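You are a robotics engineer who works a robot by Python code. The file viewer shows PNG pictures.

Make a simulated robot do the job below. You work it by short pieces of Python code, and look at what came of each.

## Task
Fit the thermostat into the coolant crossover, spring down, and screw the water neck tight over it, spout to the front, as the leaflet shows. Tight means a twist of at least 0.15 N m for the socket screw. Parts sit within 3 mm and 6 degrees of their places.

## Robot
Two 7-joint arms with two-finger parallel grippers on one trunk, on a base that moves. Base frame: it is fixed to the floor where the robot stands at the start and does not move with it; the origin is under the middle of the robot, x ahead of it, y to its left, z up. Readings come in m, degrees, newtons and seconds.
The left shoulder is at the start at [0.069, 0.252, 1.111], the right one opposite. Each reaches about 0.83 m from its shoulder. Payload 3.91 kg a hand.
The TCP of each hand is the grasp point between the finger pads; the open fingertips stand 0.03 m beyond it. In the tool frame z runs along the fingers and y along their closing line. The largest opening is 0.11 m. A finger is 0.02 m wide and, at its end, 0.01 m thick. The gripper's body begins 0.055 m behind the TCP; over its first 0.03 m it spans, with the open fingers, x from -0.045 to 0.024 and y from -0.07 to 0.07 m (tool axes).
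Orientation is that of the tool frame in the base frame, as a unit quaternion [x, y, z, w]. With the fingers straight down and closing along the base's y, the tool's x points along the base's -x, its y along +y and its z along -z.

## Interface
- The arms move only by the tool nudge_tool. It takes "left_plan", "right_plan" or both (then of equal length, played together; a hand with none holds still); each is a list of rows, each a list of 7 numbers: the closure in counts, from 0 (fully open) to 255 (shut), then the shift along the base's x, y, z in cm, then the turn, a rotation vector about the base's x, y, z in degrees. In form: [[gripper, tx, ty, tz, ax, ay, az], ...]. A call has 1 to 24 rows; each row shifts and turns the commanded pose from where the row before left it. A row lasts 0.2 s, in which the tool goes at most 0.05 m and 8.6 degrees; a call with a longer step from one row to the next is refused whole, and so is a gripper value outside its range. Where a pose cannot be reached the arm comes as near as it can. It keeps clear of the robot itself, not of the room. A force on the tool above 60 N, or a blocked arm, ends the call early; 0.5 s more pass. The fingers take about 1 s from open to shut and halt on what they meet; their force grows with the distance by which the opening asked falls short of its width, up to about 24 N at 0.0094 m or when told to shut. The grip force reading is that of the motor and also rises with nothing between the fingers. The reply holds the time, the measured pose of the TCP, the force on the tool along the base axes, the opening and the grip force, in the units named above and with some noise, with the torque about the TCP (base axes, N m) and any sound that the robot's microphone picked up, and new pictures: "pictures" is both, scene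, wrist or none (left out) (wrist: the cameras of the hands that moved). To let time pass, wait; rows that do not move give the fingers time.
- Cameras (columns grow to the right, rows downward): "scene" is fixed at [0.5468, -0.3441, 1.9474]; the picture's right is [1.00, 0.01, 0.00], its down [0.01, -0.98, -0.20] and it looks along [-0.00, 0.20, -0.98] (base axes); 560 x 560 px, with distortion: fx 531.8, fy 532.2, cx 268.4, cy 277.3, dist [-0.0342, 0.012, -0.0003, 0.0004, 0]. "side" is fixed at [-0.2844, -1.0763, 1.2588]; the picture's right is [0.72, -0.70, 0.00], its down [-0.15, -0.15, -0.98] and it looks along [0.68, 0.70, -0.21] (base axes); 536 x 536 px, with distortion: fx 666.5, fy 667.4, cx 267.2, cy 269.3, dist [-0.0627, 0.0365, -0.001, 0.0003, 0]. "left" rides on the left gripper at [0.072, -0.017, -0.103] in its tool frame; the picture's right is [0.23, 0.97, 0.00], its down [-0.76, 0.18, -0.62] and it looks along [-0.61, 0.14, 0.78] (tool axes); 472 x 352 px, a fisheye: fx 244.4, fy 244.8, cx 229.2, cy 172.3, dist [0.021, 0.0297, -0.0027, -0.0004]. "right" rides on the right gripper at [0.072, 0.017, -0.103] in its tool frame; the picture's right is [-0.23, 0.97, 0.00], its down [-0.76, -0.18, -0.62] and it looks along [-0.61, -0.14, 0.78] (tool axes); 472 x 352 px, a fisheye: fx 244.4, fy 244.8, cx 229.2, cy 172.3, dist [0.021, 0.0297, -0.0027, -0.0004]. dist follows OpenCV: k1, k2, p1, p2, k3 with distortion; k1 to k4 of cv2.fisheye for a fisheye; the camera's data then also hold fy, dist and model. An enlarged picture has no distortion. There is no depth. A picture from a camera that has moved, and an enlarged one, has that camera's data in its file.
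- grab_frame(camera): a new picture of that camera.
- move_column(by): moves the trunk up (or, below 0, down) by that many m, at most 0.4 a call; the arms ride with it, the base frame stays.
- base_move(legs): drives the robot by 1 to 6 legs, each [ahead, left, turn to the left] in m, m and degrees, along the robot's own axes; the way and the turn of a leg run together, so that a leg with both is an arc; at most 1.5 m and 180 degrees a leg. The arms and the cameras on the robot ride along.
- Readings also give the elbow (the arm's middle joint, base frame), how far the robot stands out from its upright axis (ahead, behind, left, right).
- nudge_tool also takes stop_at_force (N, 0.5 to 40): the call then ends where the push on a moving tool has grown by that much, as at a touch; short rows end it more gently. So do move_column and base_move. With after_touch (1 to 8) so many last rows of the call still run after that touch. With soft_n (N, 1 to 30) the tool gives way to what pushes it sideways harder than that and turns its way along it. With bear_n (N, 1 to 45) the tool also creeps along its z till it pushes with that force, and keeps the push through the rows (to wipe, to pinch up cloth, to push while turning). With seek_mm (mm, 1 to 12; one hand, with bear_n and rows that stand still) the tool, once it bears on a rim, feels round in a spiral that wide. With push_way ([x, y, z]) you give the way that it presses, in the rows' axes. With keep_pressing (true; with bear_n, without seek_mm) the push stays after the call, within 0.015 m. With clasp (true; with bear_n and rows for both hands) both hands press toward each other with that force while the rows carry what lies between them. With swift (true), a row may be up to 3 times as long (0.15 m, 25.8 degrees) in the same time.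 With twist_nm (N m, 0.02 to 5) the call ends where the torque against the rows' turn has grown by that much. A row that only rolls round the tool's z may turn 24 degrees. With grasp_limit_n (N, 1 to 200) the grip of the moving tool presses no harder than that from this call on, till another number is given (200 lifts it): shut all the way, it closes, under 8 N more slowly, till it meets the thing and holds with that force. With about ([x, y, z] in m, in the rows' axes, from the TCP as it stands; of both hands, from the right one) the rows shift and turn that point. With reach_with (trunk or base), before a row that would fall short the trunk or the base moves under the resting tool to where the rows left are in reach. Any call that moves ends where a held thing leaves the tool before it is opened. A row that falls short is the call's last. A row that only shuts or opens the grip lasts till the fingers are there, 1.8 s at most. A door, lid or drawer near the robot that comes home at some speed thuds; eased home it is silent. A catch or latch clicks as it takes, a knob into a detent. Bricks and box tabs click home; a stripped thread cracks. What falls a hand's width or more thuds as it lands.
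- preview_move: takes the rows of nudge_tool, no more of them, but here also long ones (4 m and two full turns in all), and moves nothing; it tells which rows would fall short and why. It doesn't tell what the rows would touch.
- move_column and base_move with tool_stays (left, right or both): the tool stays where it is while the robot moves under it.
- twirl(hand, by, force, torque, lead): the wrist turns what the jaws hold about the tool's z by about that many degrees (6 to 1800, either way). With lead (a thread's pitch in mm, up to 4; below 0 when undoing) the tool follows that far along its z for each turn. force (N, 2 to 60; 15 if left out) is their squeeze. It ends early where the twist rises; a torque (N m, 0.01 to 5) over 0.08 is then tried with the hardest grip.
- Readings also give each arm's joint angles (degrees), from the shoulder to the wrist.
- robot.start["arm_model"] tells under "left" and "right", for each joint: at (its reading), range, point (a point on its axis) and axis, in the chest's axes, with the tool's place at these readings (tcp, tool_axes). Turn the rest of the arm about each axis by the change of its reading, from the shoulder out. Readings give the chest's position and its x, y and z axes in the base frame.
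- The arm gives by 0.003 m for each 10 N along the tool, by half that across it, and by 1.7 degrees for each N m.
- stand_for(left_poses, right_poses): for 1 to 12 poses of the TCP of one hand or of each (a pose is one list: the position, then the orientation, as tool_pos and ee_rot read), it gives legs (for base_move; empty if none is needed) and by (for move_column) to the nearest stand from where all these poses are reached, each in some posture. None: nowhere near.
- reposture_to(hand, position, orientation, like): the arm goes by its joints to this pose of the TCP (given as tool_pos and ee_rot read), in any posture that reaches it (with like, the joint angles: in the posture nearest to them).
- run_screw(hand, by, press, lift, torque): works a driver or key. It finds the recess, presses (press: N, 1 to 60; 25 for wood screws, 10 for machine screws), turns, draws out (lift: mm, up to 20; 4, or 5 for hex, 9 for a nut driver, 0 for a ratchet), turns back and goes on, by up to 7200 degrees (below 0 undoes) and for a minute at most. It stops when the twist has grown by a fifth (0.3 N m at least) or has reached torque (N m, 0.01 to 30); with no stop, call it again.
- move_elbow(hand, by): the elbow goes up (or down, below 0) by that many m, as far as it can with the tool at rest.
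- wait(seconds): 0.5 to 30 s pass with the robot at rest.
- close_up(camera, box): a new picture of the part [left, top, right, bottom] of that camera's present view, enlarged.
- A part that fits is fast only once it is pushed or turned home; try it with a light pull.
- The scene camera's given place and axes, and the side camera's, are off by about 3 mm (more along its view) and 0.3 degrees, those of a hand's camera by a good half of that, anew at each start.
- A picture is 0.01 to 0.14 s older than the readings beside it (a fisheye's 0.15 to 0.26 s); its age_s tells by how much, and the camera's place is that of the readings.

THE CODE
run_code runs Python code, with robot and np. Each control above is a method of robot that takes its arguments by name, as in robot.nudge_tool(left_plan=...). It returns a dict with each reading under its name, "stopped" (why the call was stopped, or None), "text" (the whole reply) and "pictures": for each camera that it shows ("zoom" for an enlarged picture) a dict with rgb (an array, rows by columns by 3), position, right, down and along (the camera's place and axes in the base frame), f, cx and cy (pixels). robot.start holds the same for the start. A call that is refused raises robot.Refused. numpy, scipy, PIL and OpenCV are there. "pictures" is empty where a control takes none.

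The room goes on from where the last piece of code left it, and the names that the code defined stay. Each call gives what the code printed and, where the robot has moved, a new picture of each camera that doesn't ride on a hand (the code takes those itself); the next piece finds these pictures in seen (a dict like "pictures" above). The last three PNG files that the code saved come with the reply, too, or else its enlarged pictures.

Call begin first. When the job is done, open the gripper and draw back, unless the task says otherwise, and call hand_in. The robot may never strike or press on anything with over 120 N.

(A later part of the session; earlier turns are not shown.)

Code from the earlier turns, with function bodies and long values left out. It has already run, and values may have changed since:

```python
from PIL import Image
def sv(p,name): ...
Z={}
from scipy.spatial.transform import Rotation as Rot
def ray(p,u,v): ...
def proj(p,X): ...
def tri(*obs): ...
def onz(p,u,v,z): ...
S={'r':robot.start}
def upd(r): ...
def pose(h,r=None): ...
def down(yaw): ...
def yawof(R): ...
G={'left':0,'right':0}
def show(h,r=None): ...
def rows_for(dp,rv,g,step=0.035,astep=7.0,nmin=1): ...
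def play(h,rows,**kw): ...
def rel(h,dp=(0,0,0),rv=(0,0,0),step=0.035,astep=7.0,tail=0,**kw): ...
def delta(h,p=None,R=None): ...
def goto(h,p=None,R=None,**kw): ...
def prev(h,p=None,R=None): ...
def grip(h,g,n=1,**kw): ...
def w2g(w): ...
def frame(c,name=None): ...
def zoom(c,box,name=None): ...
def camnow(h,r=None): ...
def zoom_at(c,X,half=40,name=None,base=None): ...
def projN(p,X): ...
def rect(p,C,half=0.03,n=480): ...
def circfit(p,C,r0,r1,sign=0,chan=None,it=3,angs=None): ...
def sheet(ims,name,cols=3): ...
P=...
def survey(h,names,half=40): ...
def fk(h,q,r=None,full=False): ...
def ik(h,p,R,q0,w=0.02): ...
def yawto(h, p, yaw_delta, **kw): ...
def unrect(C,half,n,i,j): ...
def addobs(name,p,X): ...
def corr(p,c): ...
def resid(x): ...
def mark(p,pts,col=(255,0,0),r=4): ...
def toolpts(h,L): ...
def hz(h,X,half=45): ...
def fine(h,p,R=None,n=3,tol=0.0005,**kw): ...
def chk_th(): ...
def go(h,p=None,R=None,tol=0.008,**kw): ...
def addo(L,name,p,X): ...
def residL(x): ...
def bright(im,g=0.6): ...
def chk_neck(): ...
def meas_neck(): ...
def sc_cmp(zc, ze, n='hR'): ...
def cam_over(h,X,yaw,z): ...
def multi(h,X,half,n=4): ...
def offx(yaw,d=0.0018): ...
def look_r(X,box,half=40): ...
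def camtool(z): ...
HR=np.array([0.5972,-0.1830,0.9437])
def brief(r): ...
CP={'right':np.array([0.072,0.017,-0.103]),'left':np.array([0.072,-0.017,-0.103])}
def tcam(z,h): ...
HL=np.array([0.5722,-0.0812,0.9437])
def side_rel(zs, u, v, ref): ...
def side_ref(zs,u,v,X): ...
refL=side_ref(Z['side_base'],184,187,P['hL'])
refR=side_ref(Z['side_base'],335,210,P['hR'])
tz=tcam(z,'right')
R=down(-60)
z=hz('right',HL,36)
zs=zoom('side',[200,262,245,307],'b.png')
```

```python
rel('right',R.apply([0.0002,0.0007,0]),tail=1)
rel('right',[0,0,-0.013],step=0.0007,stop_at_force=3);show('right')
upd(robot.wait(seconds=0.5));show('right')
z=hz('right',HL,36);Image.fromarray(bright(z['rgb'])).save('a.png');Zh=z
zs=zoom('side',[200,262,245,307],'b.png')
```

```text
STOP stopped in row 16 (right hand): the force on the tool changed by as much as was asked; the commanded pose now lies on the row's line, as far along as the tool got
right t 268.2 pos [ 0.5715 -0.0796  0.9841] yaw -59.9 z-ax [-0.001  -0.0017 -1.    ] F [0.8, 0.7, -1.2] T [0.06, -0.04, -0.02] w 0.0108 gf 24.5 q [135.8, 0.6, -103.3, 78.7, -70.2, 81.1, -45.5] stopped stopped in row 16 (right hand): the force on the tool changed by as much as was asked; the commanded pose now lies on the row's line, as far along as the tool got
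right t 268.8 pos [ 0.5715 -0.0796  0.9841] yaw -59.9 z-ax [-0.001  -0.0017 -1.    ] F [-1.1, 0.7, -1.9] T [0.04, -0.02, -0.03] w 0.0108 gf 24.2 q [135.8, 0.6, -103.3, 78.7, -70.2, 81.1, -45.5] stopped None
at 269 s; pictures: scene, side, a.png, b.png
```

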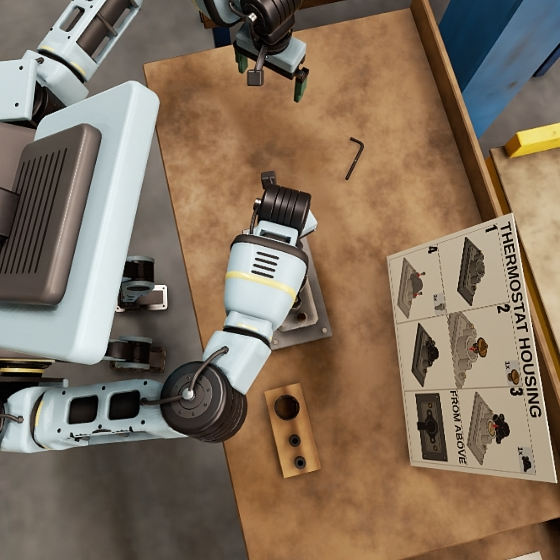

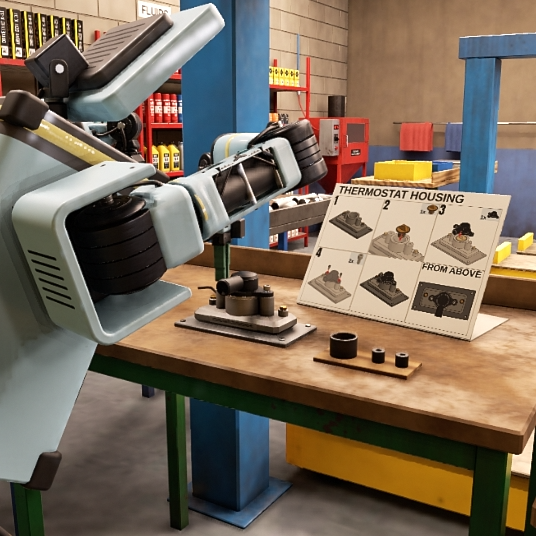

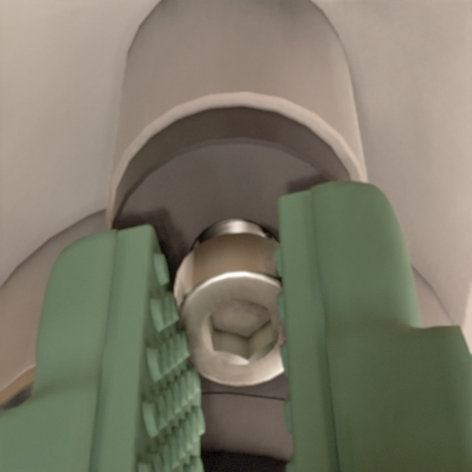

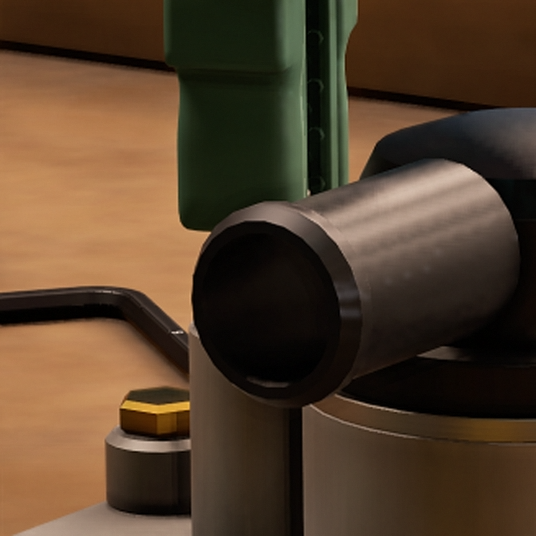

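```python
ab=R.apply([-0.0014,0,0.03]).tolist()
r=upd(robot.nudge_tool(right_plan=[[255,0,0,0,0,0,0]]*3+[[255,0,0,0,0,0,-8.5]]*21,bear_n=4,twist_nm=0.12,about=ab));show('right');brief(r)
z=hz('right',HL,40);Image.fromarray(bright(z['rgb'])).save('a.png');Zh=z
zs=zoom('side',[200,262,245,307],'b.png')
```

```text
right t 273.9 pos [ 0.5736 -0.0823  0.9827] yaw 121.5 z-ax [ 0. -0. -1.] F [0.4, 2.0, 3.8] T [0.0, 0.05, 0.04] w 0.0108 gf 23.6 q [148.3, -4.3, -120.9, 78.8, -51.4, 68.2, 125.5] stopped None
right joints allow a turn about the tool's z of: [50.0, -300.0]
at 274 s; pictures: scene, side, a.png, b.png
```

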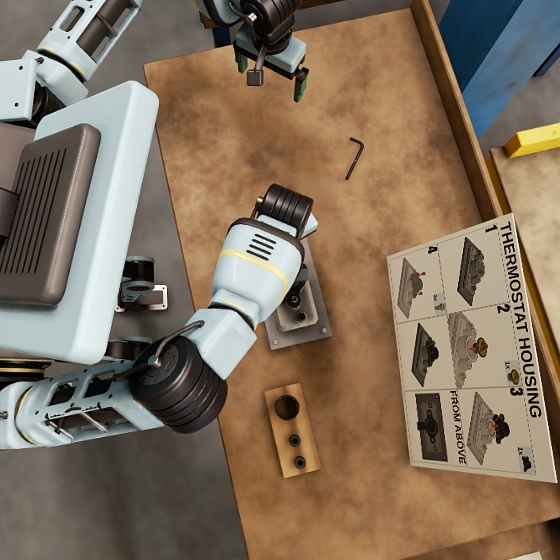

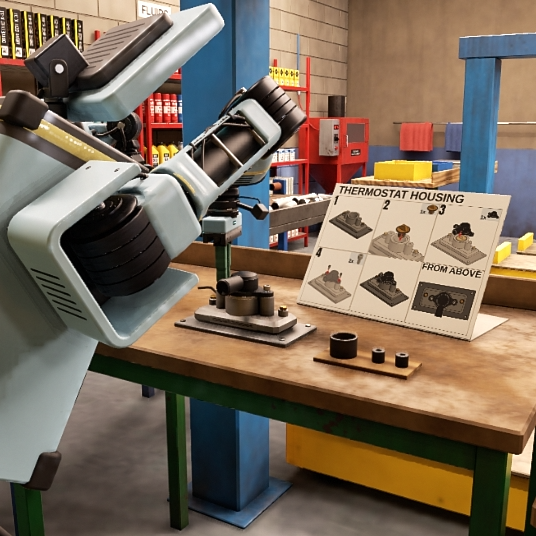

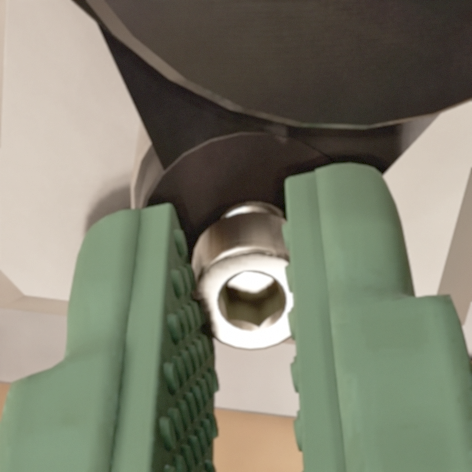

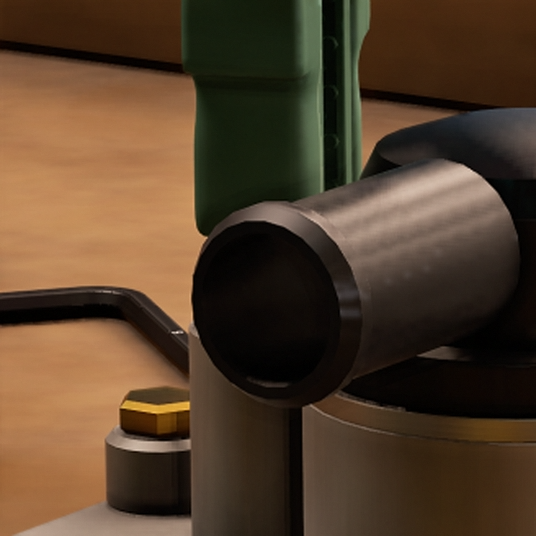

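```python
rel('right',[0,0,0.0006],tail=1);show('right')
grip('right',w2g(0.021),2)
R=pose('right')[1]
rel('right',R.apply([-0.0014,0,0])+[0,0,-0.0015],tail=2);show('right')
z=hz('right',HL,40);Image.fromarray(bright(z['rgb'])).save('c.png')
r=upd(robot.twirl(hand='right',by=540,force=15,lead=1.25));show('right');brief(r)
z=hz('right',HL,40);Image.fromarray(bright(z['rgb'])).save('a.png');Zh=z
zs=zoom('side',[200,262,245,307],'b.png')
```

```text
right t 274.4 pos [ 0.5736 -0.0822  0.9827] yaw 121.4 z-ax [-0.001  -0.0017 -1.    ] F [0.9, 0.7, 3.3] T [0.03, 0.01, 0.07] w 0.0108 gf 24.1 q [148.3, -4.3, -120.9, 78.8, -51.4, 68.2, 125.6] stopped None
right t 276.5 pos [ 0.5716 -0.0819  0.9797] yaw 121.3 z-ax [-0.001  -0.0017 -1.    ] F [0.3, -0.4, 0.4] T [-0.02, -0.04, 0.0] w 0.0206 gf 0.0 q [148.1, -4.4, -121.0, 79.0, -51.6, 68.0, 125.9] stopped None
right t 309.2 pos [ 0.5726 -0.0814  0.9789] yaw 121.2 z-ax [ 0.0037  0.0025 -1.    ] F [0.0, 0.4, 0.0] T [0.01, 0.01, 0.04] w 0.0198 gf 0.1 q [131.2, 1.5, -98.0, 79.0, -76.0, 85.0, 134.9] stopped None
fingers rolled: 540.0 | strokes: 4
at 309 s; pictures: scene, side, c.png, a.png, b.png
```

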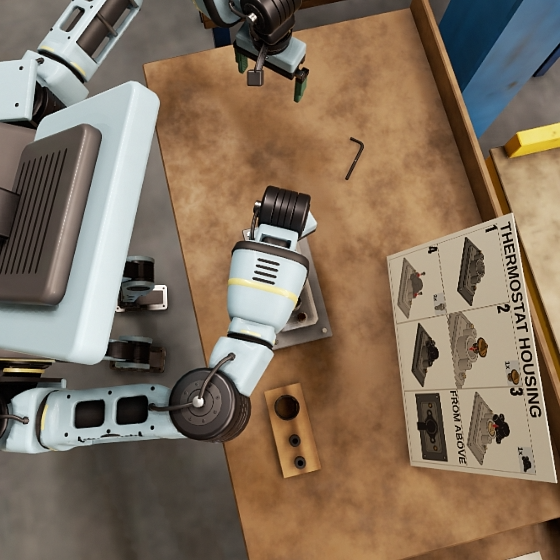

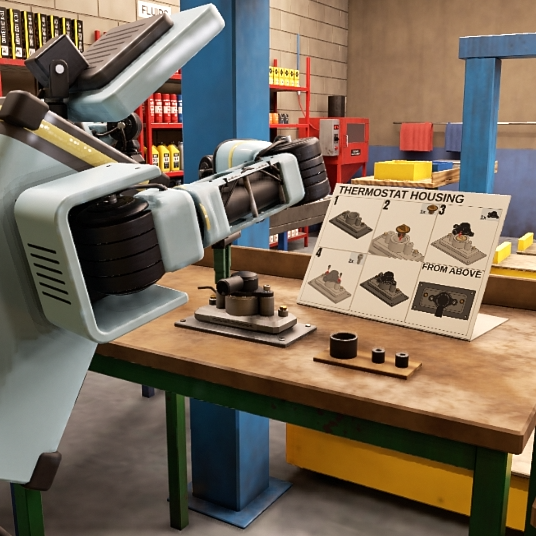

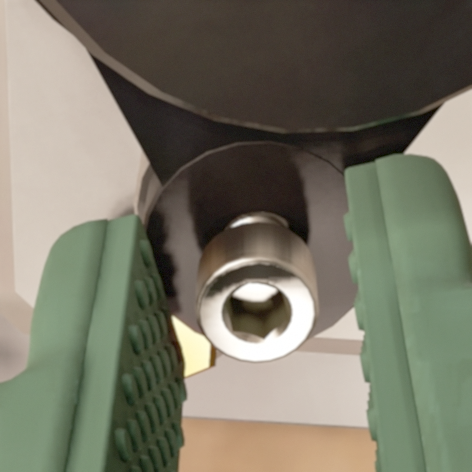

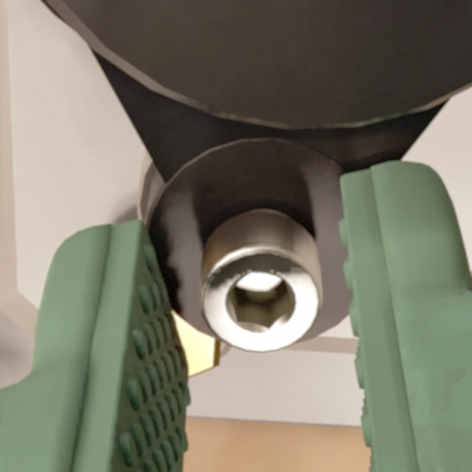

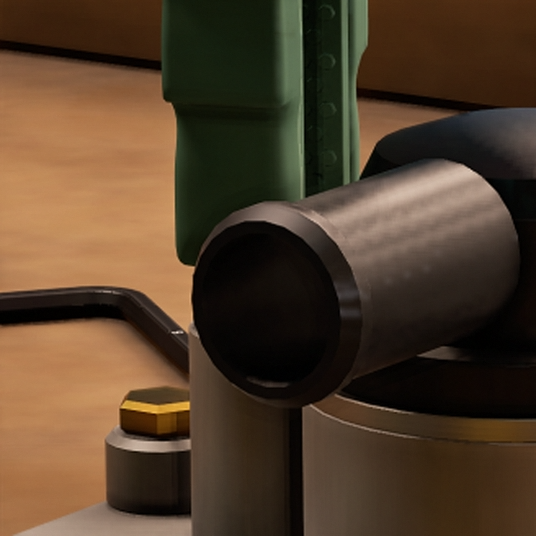

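```python
r=upd(robot.twirl(hand='right',by=1300,force=15,lead=1.25));show('right');brief(r)
z=hz('right',HL,40);Image.fromarray(bright(z['rgb'])).save('a.png');Zh=z
zs=zoom('side',[200,262,245,307],'b.png')
```

```text
right t 370.5 pos [ 0.5725 -0.0807  0.9747] yaw 100.5 z-ax [ 0.0046 -0.0038 -1.    ] F [-0.2, 0.2, -0.4] T [0.02, 0.0, 0.04] w 0.0204 gf 0.1 q [119.8, 1.6, -83.4, 79.1, -90.1, 96.9, 157.1] stopped None
fingers rolled: 1100.0 | strokes: 7
at 371 s; pictures: scene, side, a.png, b.png
```

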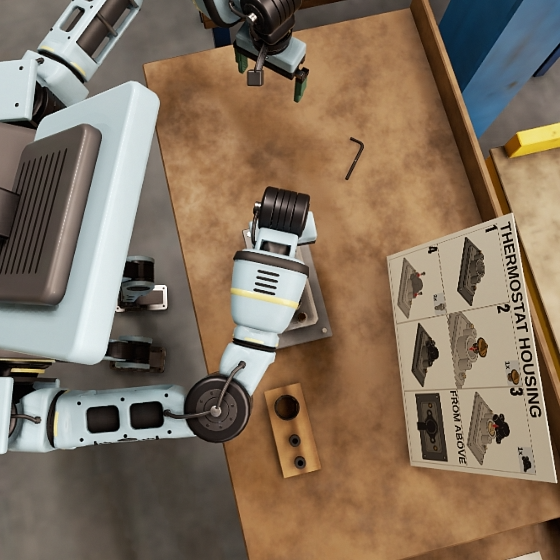

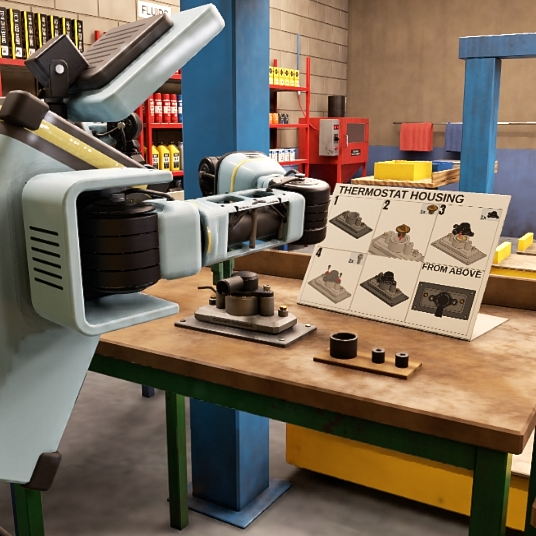

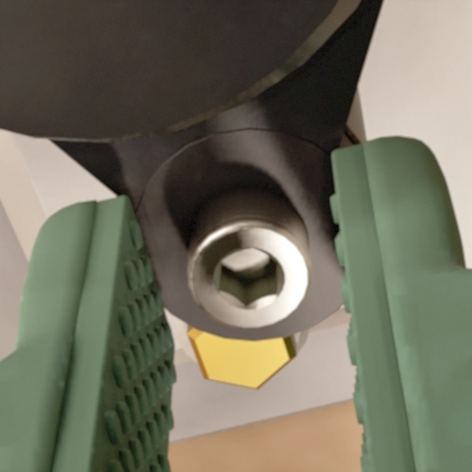

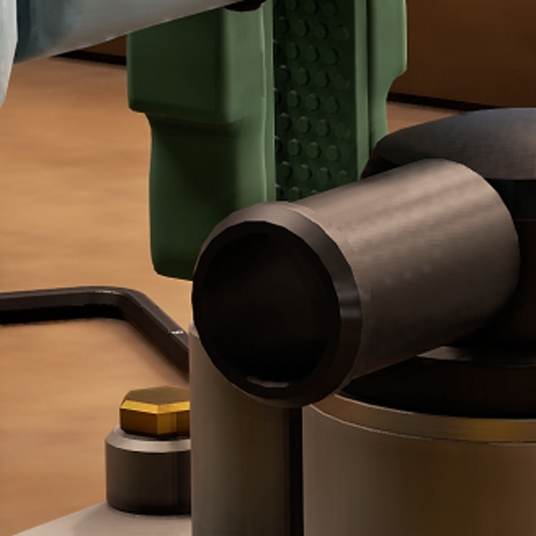

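```python
print(S['r']['text'])
G['right']=w2g(0.021)
yawto('right',None,50,tail=1);show('right')
def tq(h,n=4):
    T=[]
    for k in range(n):
        r=upd(robot.wait(seconds=0.5));T.append(list(r[h+'_torque'])+list(r[h+'_contact_force']))
    return np.mean(T,0)
print('open',tq('right',6))
grip('right',255,2,grasp_limit_n=200);show('right');print('shut',tq('right'))
for k in range(6):
    r=rel('right',[0,0,-0.000035],[0,0,-10],astep=3.4,tail=1);t=tq('right',2);print(k,'yaw %.1f'%yawof(pose('right')[1]),t,r['right_width'])
    if abs(t[2])>0.1: break
z=hz('right',HL,40);Image.fromarray(bright(z['rgb'])).save('a.png');Zh=z
```

```text
time_s: 370.5
left_tool_pos: [0.5492, 0.2184, 1.0693]
left_ee_rot: [-0.5, 0.866, -0.002, 0.0]
left_contact_force: [0.0, 0.6, 0.9]
left_mean force: [-0.07, -0.18, 0.14]
left_torque: [0.03, 0.02, -0.02]
left_width: 0.1097
left_grasp_force: 0.0
left_joint angles: [127.1, 62.6, -76.5, 103.7, -80.6, 109.3, -76.9]
left_elbow: [0.3183, 0.3951, 1.1513]
right_tool_pos: [0.5725, -0.0807, 0.9747]
right_ee_rot: [0.769, -0.64, 0.003, 0.0]
right_contact_force: [-0.2, 0.2, -0.4]
right_mean force: [0.21, -0.24, -0.1]
right_torque: [0.02, 0.0, 0.04]
right_width: 0.0204
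right_grasp_force: 0.1
right_joint angles: [119.8, 1.6, -83.4, 79.1, -90.1, 96.9, 157.1]
right_elbow: [0.4778, -0.3717, 1.1285]
trunk travel left (down, up): [-0.382, 0.133]
robot x, y, heading: [0.0732, -0.1424, 0.3]
stands out: [0.556, 0.297, 0.606, 0.311]
chest position: [0.1263, -0.1407, 1.1275]
chest axes: [[0.8795, 0.0013, -0.476], [-0.0014, 1.0, 0.0], [0.476, 0.0007, 0.8795]]
fingers rolled: 1100.0
strokes: 7
right t 372.5 pos [ 0.5737 -0.0814  0.9759] yaw 150.6 z-ax [ 0.0005  0.0019 -1.    ] F [0.2, 0.2, 0.6] T [0.0, -0.04, 0.01] w 0.0204 gf 0.1 q [119.8, 1.7, -83.2, 79.0, -90.2, 96.9, 107.0] stopped None
open [-0.0083  0.01    0.0017  0.05   -0.3833  0.0667]
right t 376.3 pos [ 0.5735 -0.0816  0.9759] yaw 150.5 z-ax [ 0. -0. -1.] F [-1.1, 0.1, -0.4] T [0.01, 0.03, -0.03] w 0.0117 gf 24.1 q [119.8, 1.7, -83.2, 79.1, -90.1, 96.9, 107.1] stopped None
shut [-0.035   0.0025 -0.0175 -0.275  -1.05    0.025 ]
0 yaw 140.8 [0.01  0.005 0.01  0.8   0.85  2.6  ] 0.0116
1 yaw 130.6 [-0.015  0.025  0.035 -1.95  -0.65   3.   ] 0.012
2 yaw 120.5 [-0.015  0.02   0.03  -0.35   0.75   1.   ] 0.0121
3 yaw 110.9 [ 0.03  -0.02   0.015  0.35  -0.2    0.05 ] 0.0118
4 yaw 100.4 [-0.005 -0.01   0.015  0.2    0.2   -0.2  ] 0.0122
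5 yaw 90.8 [-0.01 -0.02 -0.03  0.2   0.05  0.45] 0.0121
at 390 s; pictures: scene, side, a.png
```

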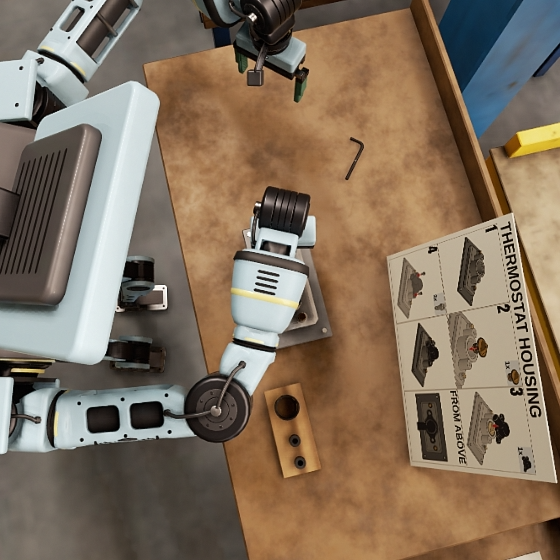

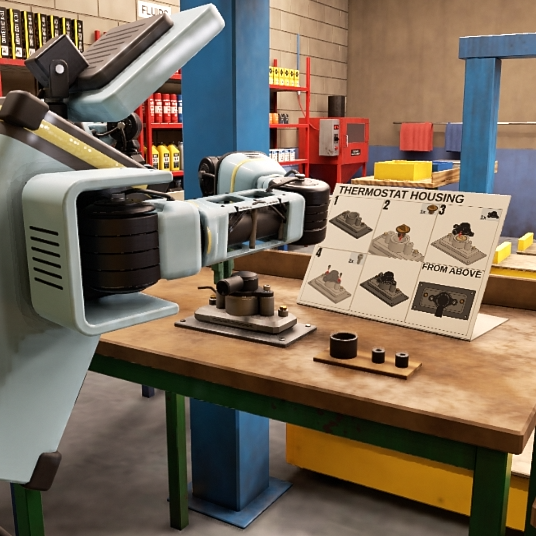

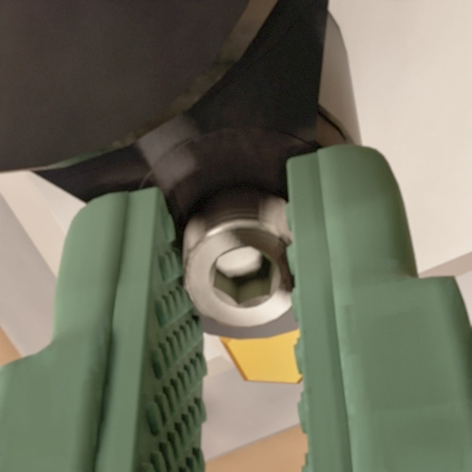

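```python
grip('right',w2g(0.021),2)
yawto('right',None,30,tail=1)
r=upd(robot.twirl(hand='right',by=540,force=20,lead=1.25));show('right');brief(r)
z=hz('right',HL,40);Image.fromarray(bright(z['rgb'])).save('a.png');Zh=z
zs=zoom('side',[200,262,245,307],'b.png')
```

```text
right t 425.2 pos [ 0.5749 -0.0811  0.9747] yaw 121.1 z-ax [ 0.0033 -0.0064 -1.    ] F [-0.8, -0.4, -0.5] T [0.0, -0.01, -0.02] w 0.0199 gf 0.0 q [118.6, 1.2, -81.7, 78.4, -91.8, 98.5, 136.2] stopped None
fingers rolled: 540.0 | strokes: 4
at 425 s; pictures: scene, side, a.png, b.png
```

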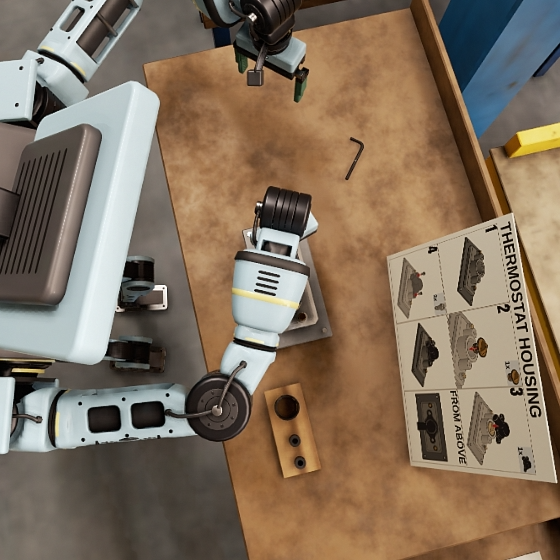

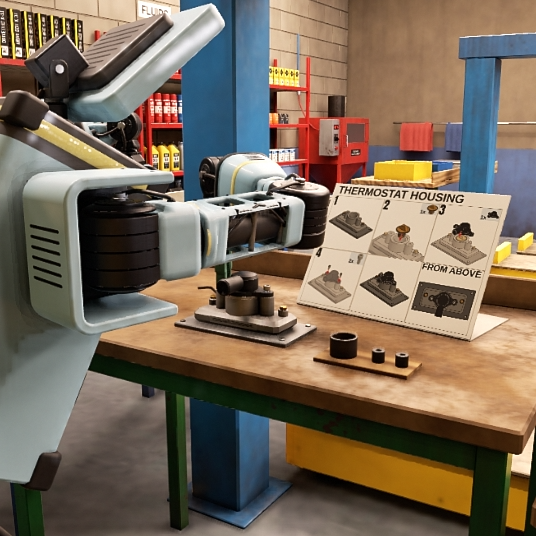

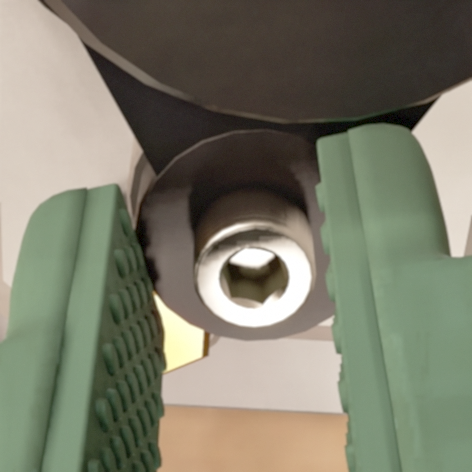

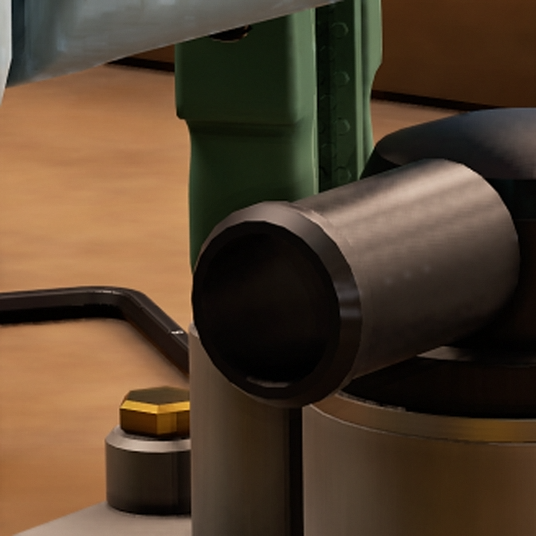

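```python
G['right']=w2g(0.022)
rel('right',[0,0,0.05],step=0.01)
yawto('right',[0.60,-0.30,1.06],150);show('right')
go('left',[0.60,0.06,0.99],down(-100+0),step=0.03) if False else None
print(S['r']['left_joint angles'])
prev('left',[0.56,0.03,0.985],down(270-360))
prev('left',[0.56,0.03,0.985],down(100))
prev('left',[0.48,-0.02,0.985],down(-20))
```

```text
right t 431.7 pos [ 0.599  -0.2993  1.0602] yaw -89.1 z-ax [ 0.0028  0.0085 -1.    ] F [0.6, -0.2, 0.2] T [0.0, 0.01, -0.06] w 0.0218 gf 0.1 q [126.9, 33.1, -80.2, 93.3, -81.4, 103.6, -28.9] stopped None
[123.5, 62.3, -72.8, 103.8, -81.9, 110.4, -76.7]
left hand would fall short: row 9, 10, 11 (row 9: joint 7 at its end (1 is at the shoulder); short by 0.009 m and 7.0 degrees; another posture of the arm reaches the last pose; with reach_with the robot looks for a place from which the rows are in reach)
every row is in reach
every row is in reach
at 432 s; pictures: scene, side
```

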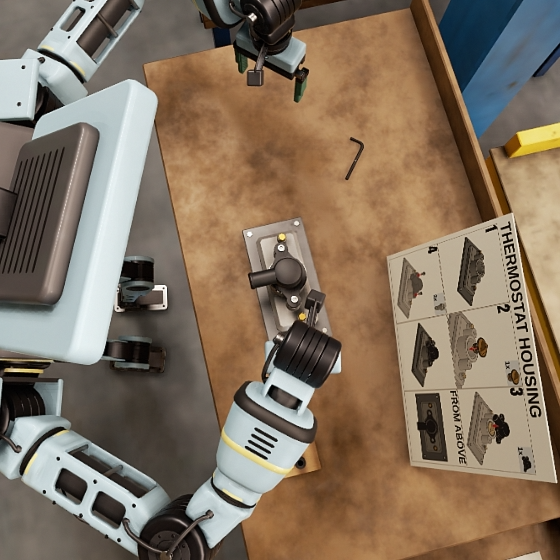

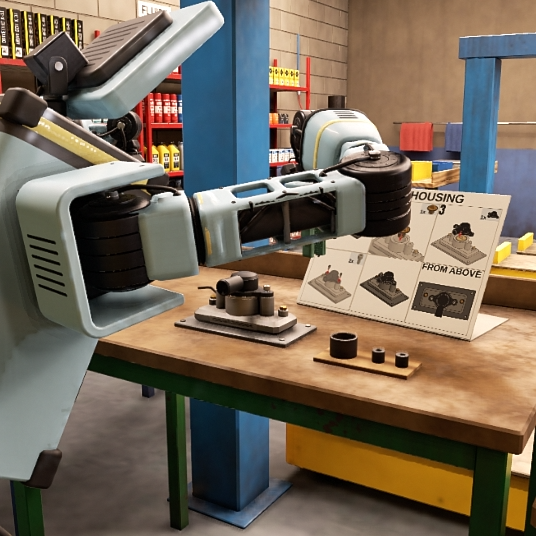

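```python
def tilt(yaw,t): # fingers lean forward (away from camera side) by t
    return down(yaw)*Rot.from_euler('y',-t,degrees=True)
def view_pose(h,X,yaw,t,dist,ang=28):
    R=tilt(yaw,t);d=np.array([-np.sin(np.radians(ang)),-CP[h][1]/dist,np.cos(np.radians(ang))]);d/=np.linalg.norm(d)
    return np.array(X)-R.apply(CP[h]+d*dist),R
print(tilt(270,35).as_matrix()[:,2])
yawto('left',[0.56,0.15,1.05],190);show('left')
p,R=view_pose('left',HL+[0,0,0.004],250,42,0.215);print(p);prev('left',p,R)
go('left',p,R,step=0.02,tail=3);show('left')
z=hz('left',HL+[0,0,0.004],30);Image.fromarray(bright(z['rgb'])).save('a.png');frame('left','b.png');
```

```text
[-0.     -0.5736 -0.8192]
left t 438.1 pos [0.5606 0.152  1.0499] yaw -110.0 z-ax [-0.0007  0.0044 -1.    ] F [0.1, -0.7, -1.0] T [-0.04, -0.02, -0.01] w 0.1097 gf 0.1 q [125.4, 54.9, -82.2, 105.5, -81.6, 102.9, 122.0] stopped None
[ 0.5993 -0.007   0.9926]
every row is in reach
left t 440.5 pos [ 0.5988 -0.0081  0.9911] yaw -110.1 z-ax [-0.2325 -0.6316 -0.7396] F [0.4, 0.3, -0.3] T [-0.02, 0.03, 0.03] w 0.1097 gf 0.1 q [107.3, 40.9, -73.0, 88.3, -60.3, 81.0, 115.6] stopped None
at 441 s; pictures: scene, side, a.png, b.png
```

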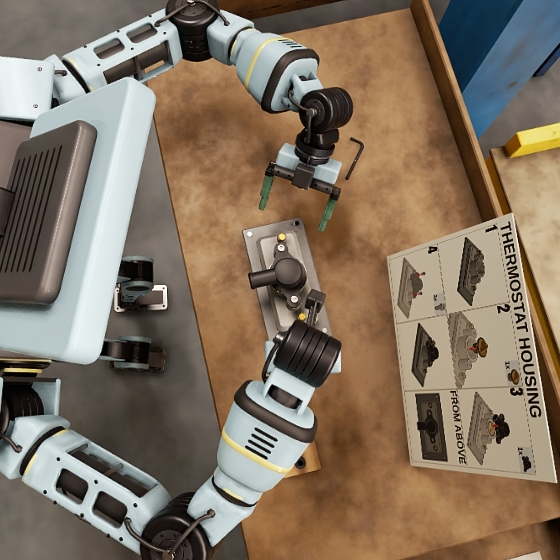

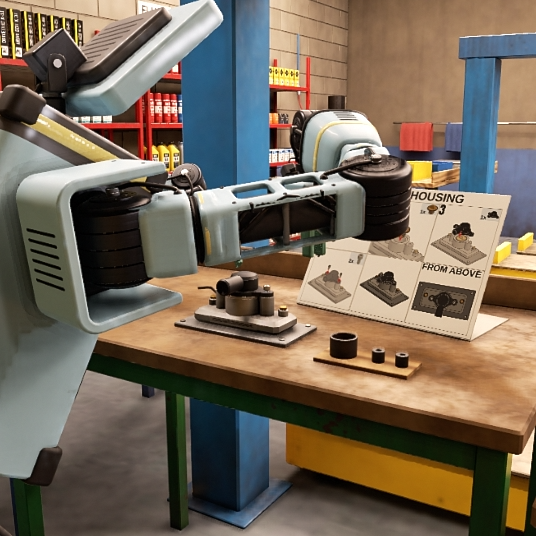

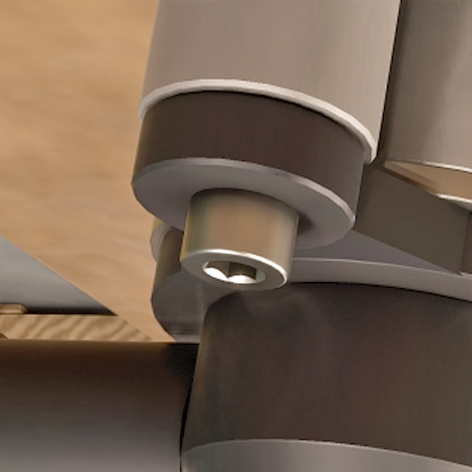

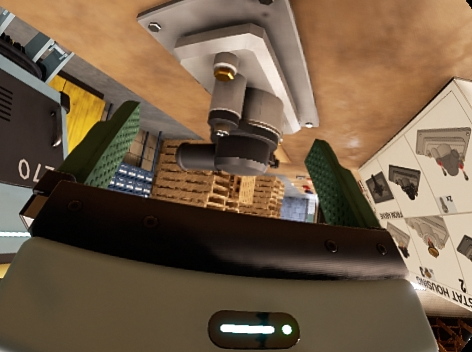

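```python
Lview=pose('left')
go('left',[0.60,0.14,1.05],down(250),step=0.025)
go('right',[0.5975,-0.182,1.03],down(-76),step=0.02)
r=upd(robot.move_elbow(hand='right',by=0.08))
goto('right',[0.5975,-0.182,0.989],down(-50),step=0.008,stop_at_force=4,tail=3);show('right')
z=hz('right',HR+[0,0,0.011],40);Image.fromarray(bright(z['rgb'],0.8)).save('a.png');Zh=z
zs=zoom('side',[240,262,295,317],'b.png')
```

```text
right t 447.9 pos [ 0.5966 -0.1819  0.9888] yaw -50.2 z-ax [-0.0008 -0.0018 -1.    ] F [0.0, -0.2, -0.2] T [0.0, -0.02, -0.01] w 0.0218 gf 0.1 q [135.9, 15.8, -103.8, 87.6, -72.5, 82.4, -61.3] stopped None
at 448 s; pictures: scene, side, a.png, b.png
```

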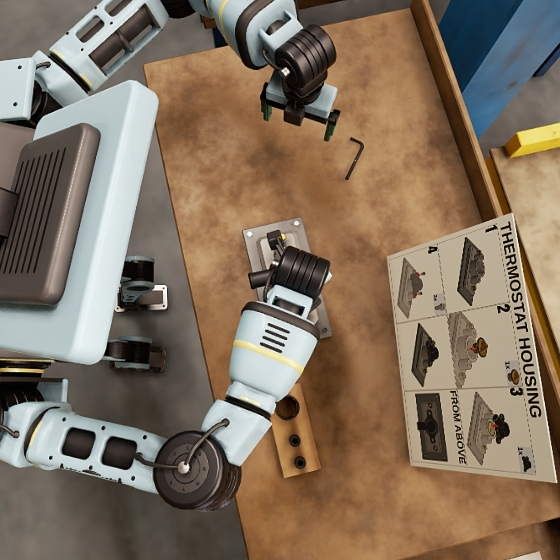

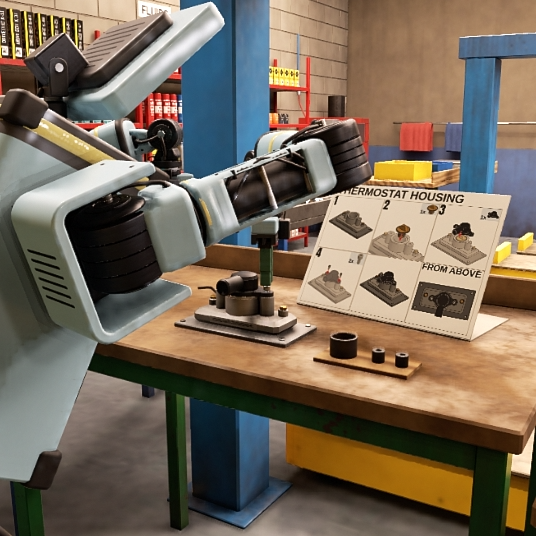

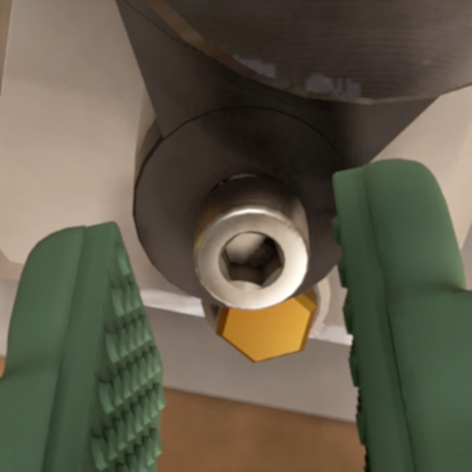

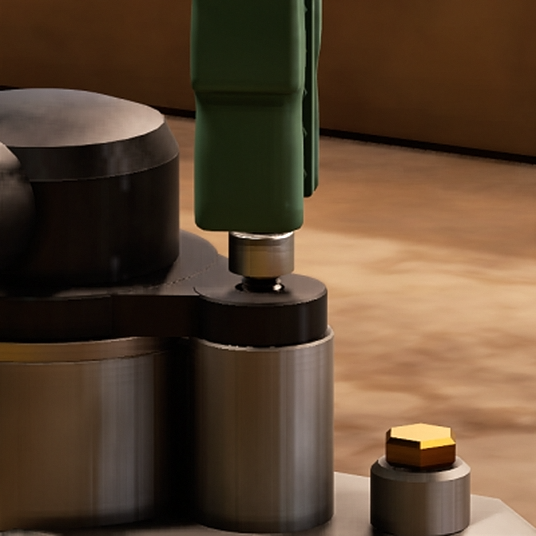

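```python
e=onz(tcam(z,'right'),251,258,0.035);print(e)
R=down(-50)
rel('right',R.apply([-0.0009,e[1]-0.0010,0])+[0,0,-0.011],step=0.002,stop_at_force=4,tail=2);show('right')
z=hz('right',HR+[0,0,0.011],40);Image.fromarray(bright(z['rgb'],0.8)).save('c.png')
r=upd(robot.twirl(hand='right',by=810,force=15,lead=1.25));show('right');brief(r)
z=hz('right',HR+[0,0,0.009],40);Image.fromarray(bright(z['rgb'],0.8)).save('a.png')
zs=zoom('side',[240,262,295,317],'b.png')
```

```text
[-0.0022  0.002   0.035 ]
right t 449.8 pos [ 0.5975 -0.1817  0.9788] yaw -50.2 z-ax [-0.0008 -0.0018 -1.    ] F [-0.3, 0.1, 1.0] T [-0.03, -0.01, -0.01] w 0.0218 gf 0.0 q [134.9, 15.8, -104.3, 87.7, -73.5, 81.5, -61.1] stopped None
right t 495.2 pos [ 0.5966 -0.1809  0.9749] yaw -140.3 z-ax [-0.0005 -0.0044 -1.    ] F [0.1, 0.1, 0.2] T [0.0, 0.01, -0.01] w 0.0197 gf 0.1 q [130.1, 16.6, -98.8, 87.8, -78.4, 85.4, 30.2] stopped None
fingers rolled: 810.0 | strokes: 6
at 495 s; pictures: scene, side, c.png, a.png, b.png
```

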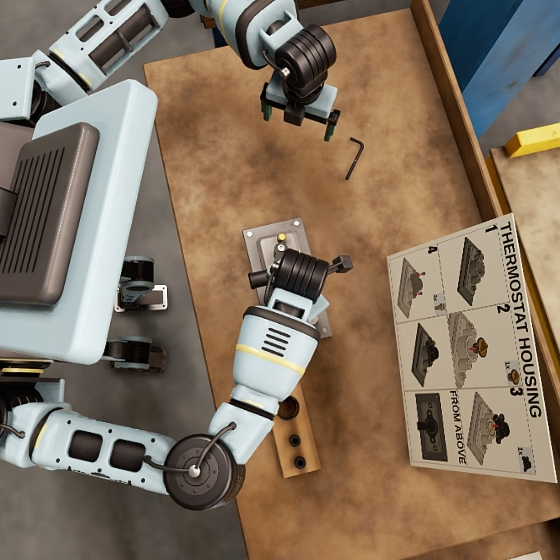

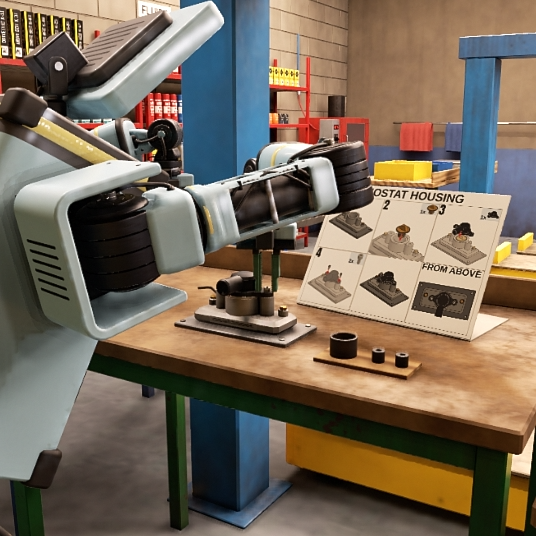

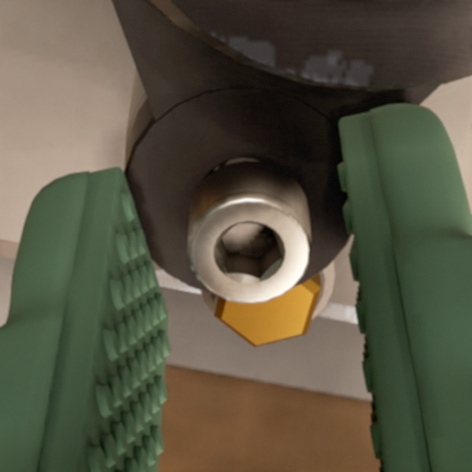

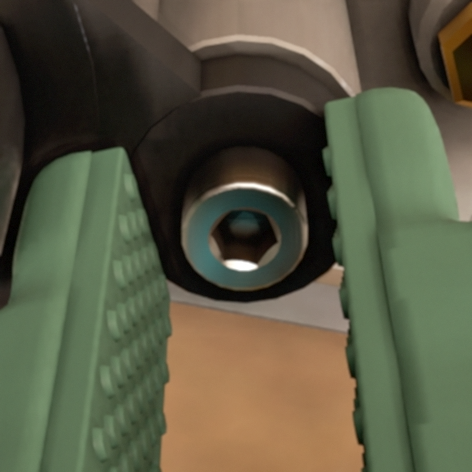

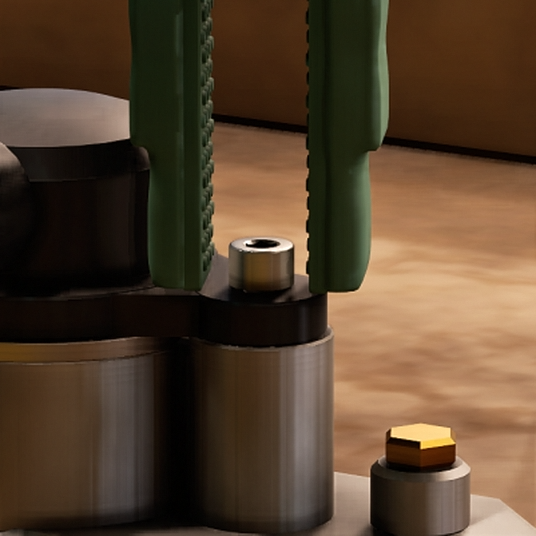

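```python
G['right']=w2g(0.021)
rel('right',[0,0,0.0006],[0,0,160],astep=8,tail=1);show('right')
grip('right',255,2,grasp_limit_n=200);show('right')
for k in range(3):
    r=upd(robot.nudge_tool(right_plan=[[255,0,0,-0.0014,0,0,-4]]*22,twist_nm=0.06));show('right')
    if r['stopped']: break
z=hz('right',HR+[0,0,0.009],40);Image.fromarray(bright(z['rgb'],0.8)).save('a.png')
zs=zoom('side',[240,262,295,317],'b.png')
```

```text
right t 499.6 pos [ 0.5962 -0.1813  0.9747] yaw 19.9 z-ax [-0.0007  0.0039 -1.    ] F [-0.7, 0.6, -1.3] T [-0.03, -0.01, -0.03] w 0.0212 gf 0.0 q [124.6, 17.3, -91.1, 88.1, -83.8, 90.8, -128.9] stopped None
right t 500.4 pos [ 0.5972 -0.1818  0.9752] yaw 19.9 z-ax [-0.0007  0.0039 -1.    ] F [1.1, -0.6, -0.2] T [-0.05, -0.02, 0.01] w 0.0124 gf 24.0 q [124.6, 17.3, -91.1, 88.2, -83.8, 90.8, -128.9] stopped None
right t 505.2 pos [ 0.5976 -0.1817  0.9738] yaw -68.4 z-ax [-0.0017  0.0011 -1.    ] F [1.1, 2.7, 0.5] T [0.04, 0.04, -0.03] w 0.0124 gf 23.5 q [126.7, 17.0, -94.6, 87.9, -81.6, 88.2, -41.1] stopped None
right t 510.2 pos [ 0.5986 -0.1816  0.9744] yaw -156.3 z-ax [ 0.0028 -0.0035 -1.    ] F [0.3, -0.8, 0.3] T [-0.03, -0.04, 0.02] w 0.0124 gf 24.1 q [127.9, 16.7, -98.0, 87.7, -80.1, 85.5, 46.3] stopped None
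right t 515.5 pos [ 0.5985 -0.1819  0.9748] yaw 132.7 z-ax [ 0. -0. -1.] F [0.1, 0.2, 0.4] T [-0.03, 0.08, -0.07] w 0.0119 gf 23.9 q [129.7, 16.4, -101.0, 87.6, -77.8, 83.2, 116.7] stopped stopped in row 19 (right hand): the torque grew by the amount asked; the commanded pose is now the measured one
at 515 s; pictures: scene, side, a.png, b.png
```

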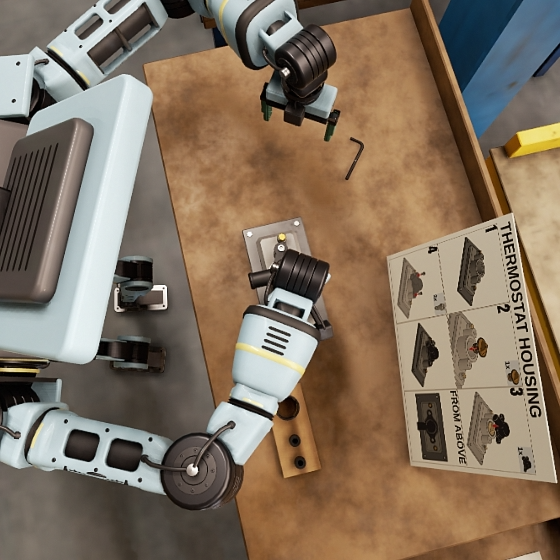

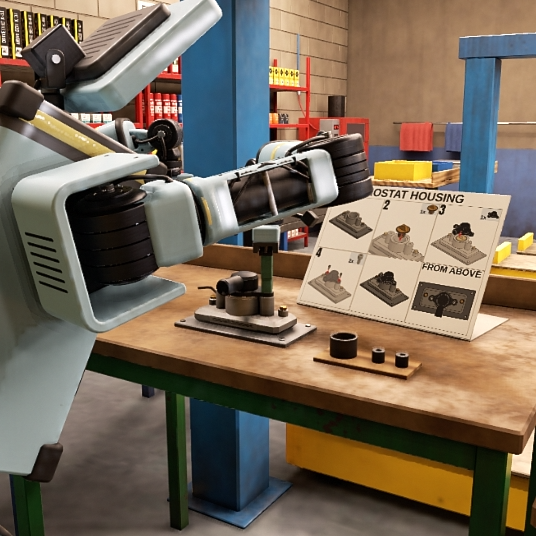

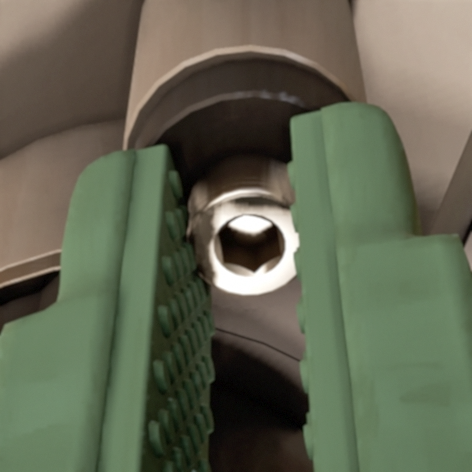

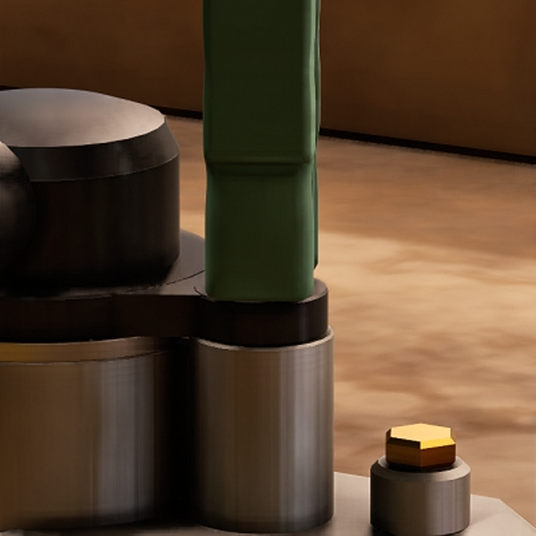

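```python
print(tq('right',3))
ims=[bright(hz('right',HR+[0,0,0.009],25)['rgb'],0.8)]
for k in range(2):
    r=upd(robot.nudge_tool(right_plan=[[255,0,0,0,0,0,-2]]*8,twist_nm=0.16));show('right');brief(r)
    print(tq('right',3))
    ims.append(bright(hz('right',HR+[0,0,0.009],25)['rgb'],0.8))
    if r['stopped']: break
sheet(ims,'a.png')
```

```text
[-0.0033  0.0167 -0.0067  0.0333 -0.1667 -0.2667]
right t 519.0 pos [ 0.5986 -0.182   0.9748] yaw 117.0 z-ax [ 0. -0. -1.] F [0.0, -0.4, 0.1] T [0.01, -0.03, 0.07] w 0.012 gf 24.1 q [130.2, 16.3, -101.7, 87.6, -77.2, 82.6, 132.2] stopped None
right joints allow a turn about the tool's z of: [40.0, -300.0]
[ 0.0067 -0.01    0.02   -0.0333  0.1    -0.3667]
right t 523.2 pos [ 0.5984 -0.1817  0.9748] yaw 101.1 z-ax [ 0.0018 -0.0041 -1.    ] F [0.6, -2.4, 0.4] T [-0.03, 0.0, 0.13] w 0.0121 gf 24.3 q [130.8, 15.9, -102.5, 87.4, -76.6, 82.3, 148.1] stopped None
right joints allow a turn about the tool's z of: [50.0, -320.0]
[-0.0633 -0.      0.03   -0.2    -2.7667 -0.3333]
at 525 s; pictures: scene, side, a.png
```

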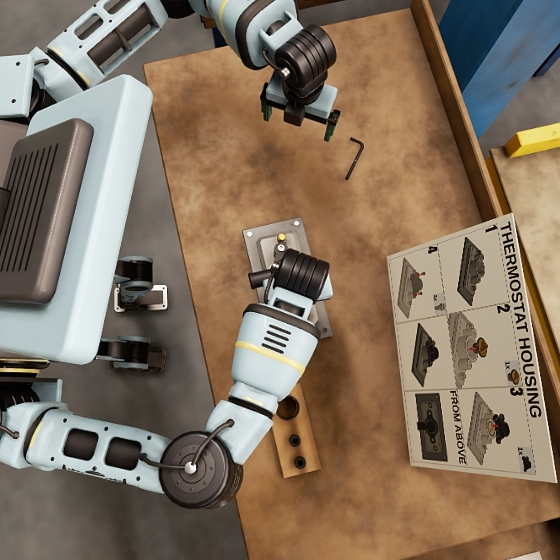

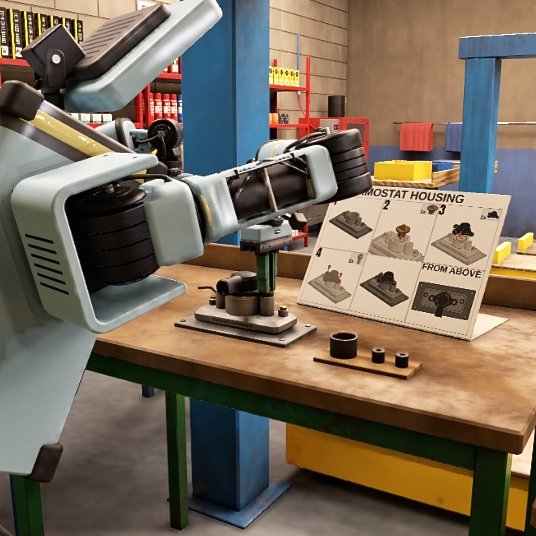

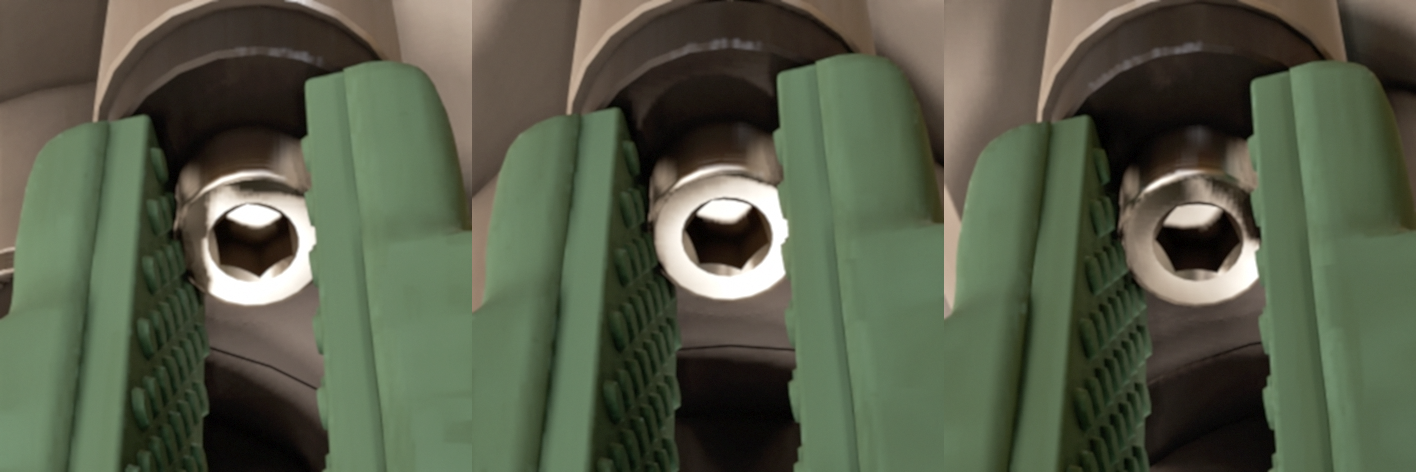

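```python
grip('right',w2g(0.022),2)
rel('right',[0,0,0.05],step=0.01)
grip('right',0)
HTOP=0.9517
SOCK={}
p,R=cam_over('right',HR,-200,1.03);yawto('right',p,60,tail=3);show('right')
z=hz('right',[HR[0],HR[1],HTOP],30);SOCK['R']=z
p,R=cam_over('right',HL,-200,1.03);go('right',p,R,tail=3);show('right')
z=hz('right',[HL[0],HL[1],HTOP],30);SOCK['L']=z
sheet([rect(SOCK['L'],[HL[0],HL[1],HTOP],0.012,480),rect(SOCK['R'],[HR[0],HR[1],HTOP],0.012,480)],'a.png')
yawto('right',[0.56,-0.36,1.07],170);show('right')
K0=np.array([0.726,0.14,0.865])
go('left',[0.715,0.135,0.97],down(244.7),step=0.02,tail=3);show('left')
zk=hz('left',K0,90);sv(zk,'b.png');Image.fromarray(bright(rect(zk,K0,0.07,700),0.7)).save('c.png')
```

```text
right t 530.3 pos [ 0.5382 -0.1434  1.0308] yaw 161.2 z-ax [ 0.0003  0.002  -1.    ] F [0.2, 0.2, 0.2] T [0.0, -0.01, -0.01] w 0.1095 gf 0.1 q [135.1, 13.7, -91.1, 94.7, -74.0, 91.4, 100.0] stopped None
right t 531.9 pos [ 0.5104 -0.0398  1.0306] yaw 159.6 z-ax [-0.0046 -0.0032 -1.    ] F [0.0, -0.1, -0.2] T [0.02, 0.01, -0.01] w 0.1095 gf 0.0 q [135.5, -3.0, -90.2, 83.0, -73.2, 91.0, 106.6] stopped None
right t 537.9 pos [ 0.5594 -0.3611  1.0688] yaw -30.4 z-ax [ 0.0016  0.0058 -1.    ] F [0.6, 0.0, 0.1] T [0.0, 0.0, -0.01] w 0.1095 gf 0.0 q [131.6, 45.3, -81.4, 104.2, -76.4, 104.4, -88.2] stopped None
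left t 540.0 pos [0.7147 0.1364 0.9709] yaw -115.3 z-ax [-0.0017 -0.0011 -1.    ] F [0.0, 0.4, -0.6] T [0.01, 0.0, 0.0] w 0.1097 gf 0.1 q [120.0, 33.1, -83.2, 64.4, -92.2, 97.2, 96.0] stopped None
at 540 s; pictures: scene, side, a.png, b.png, c.png
```

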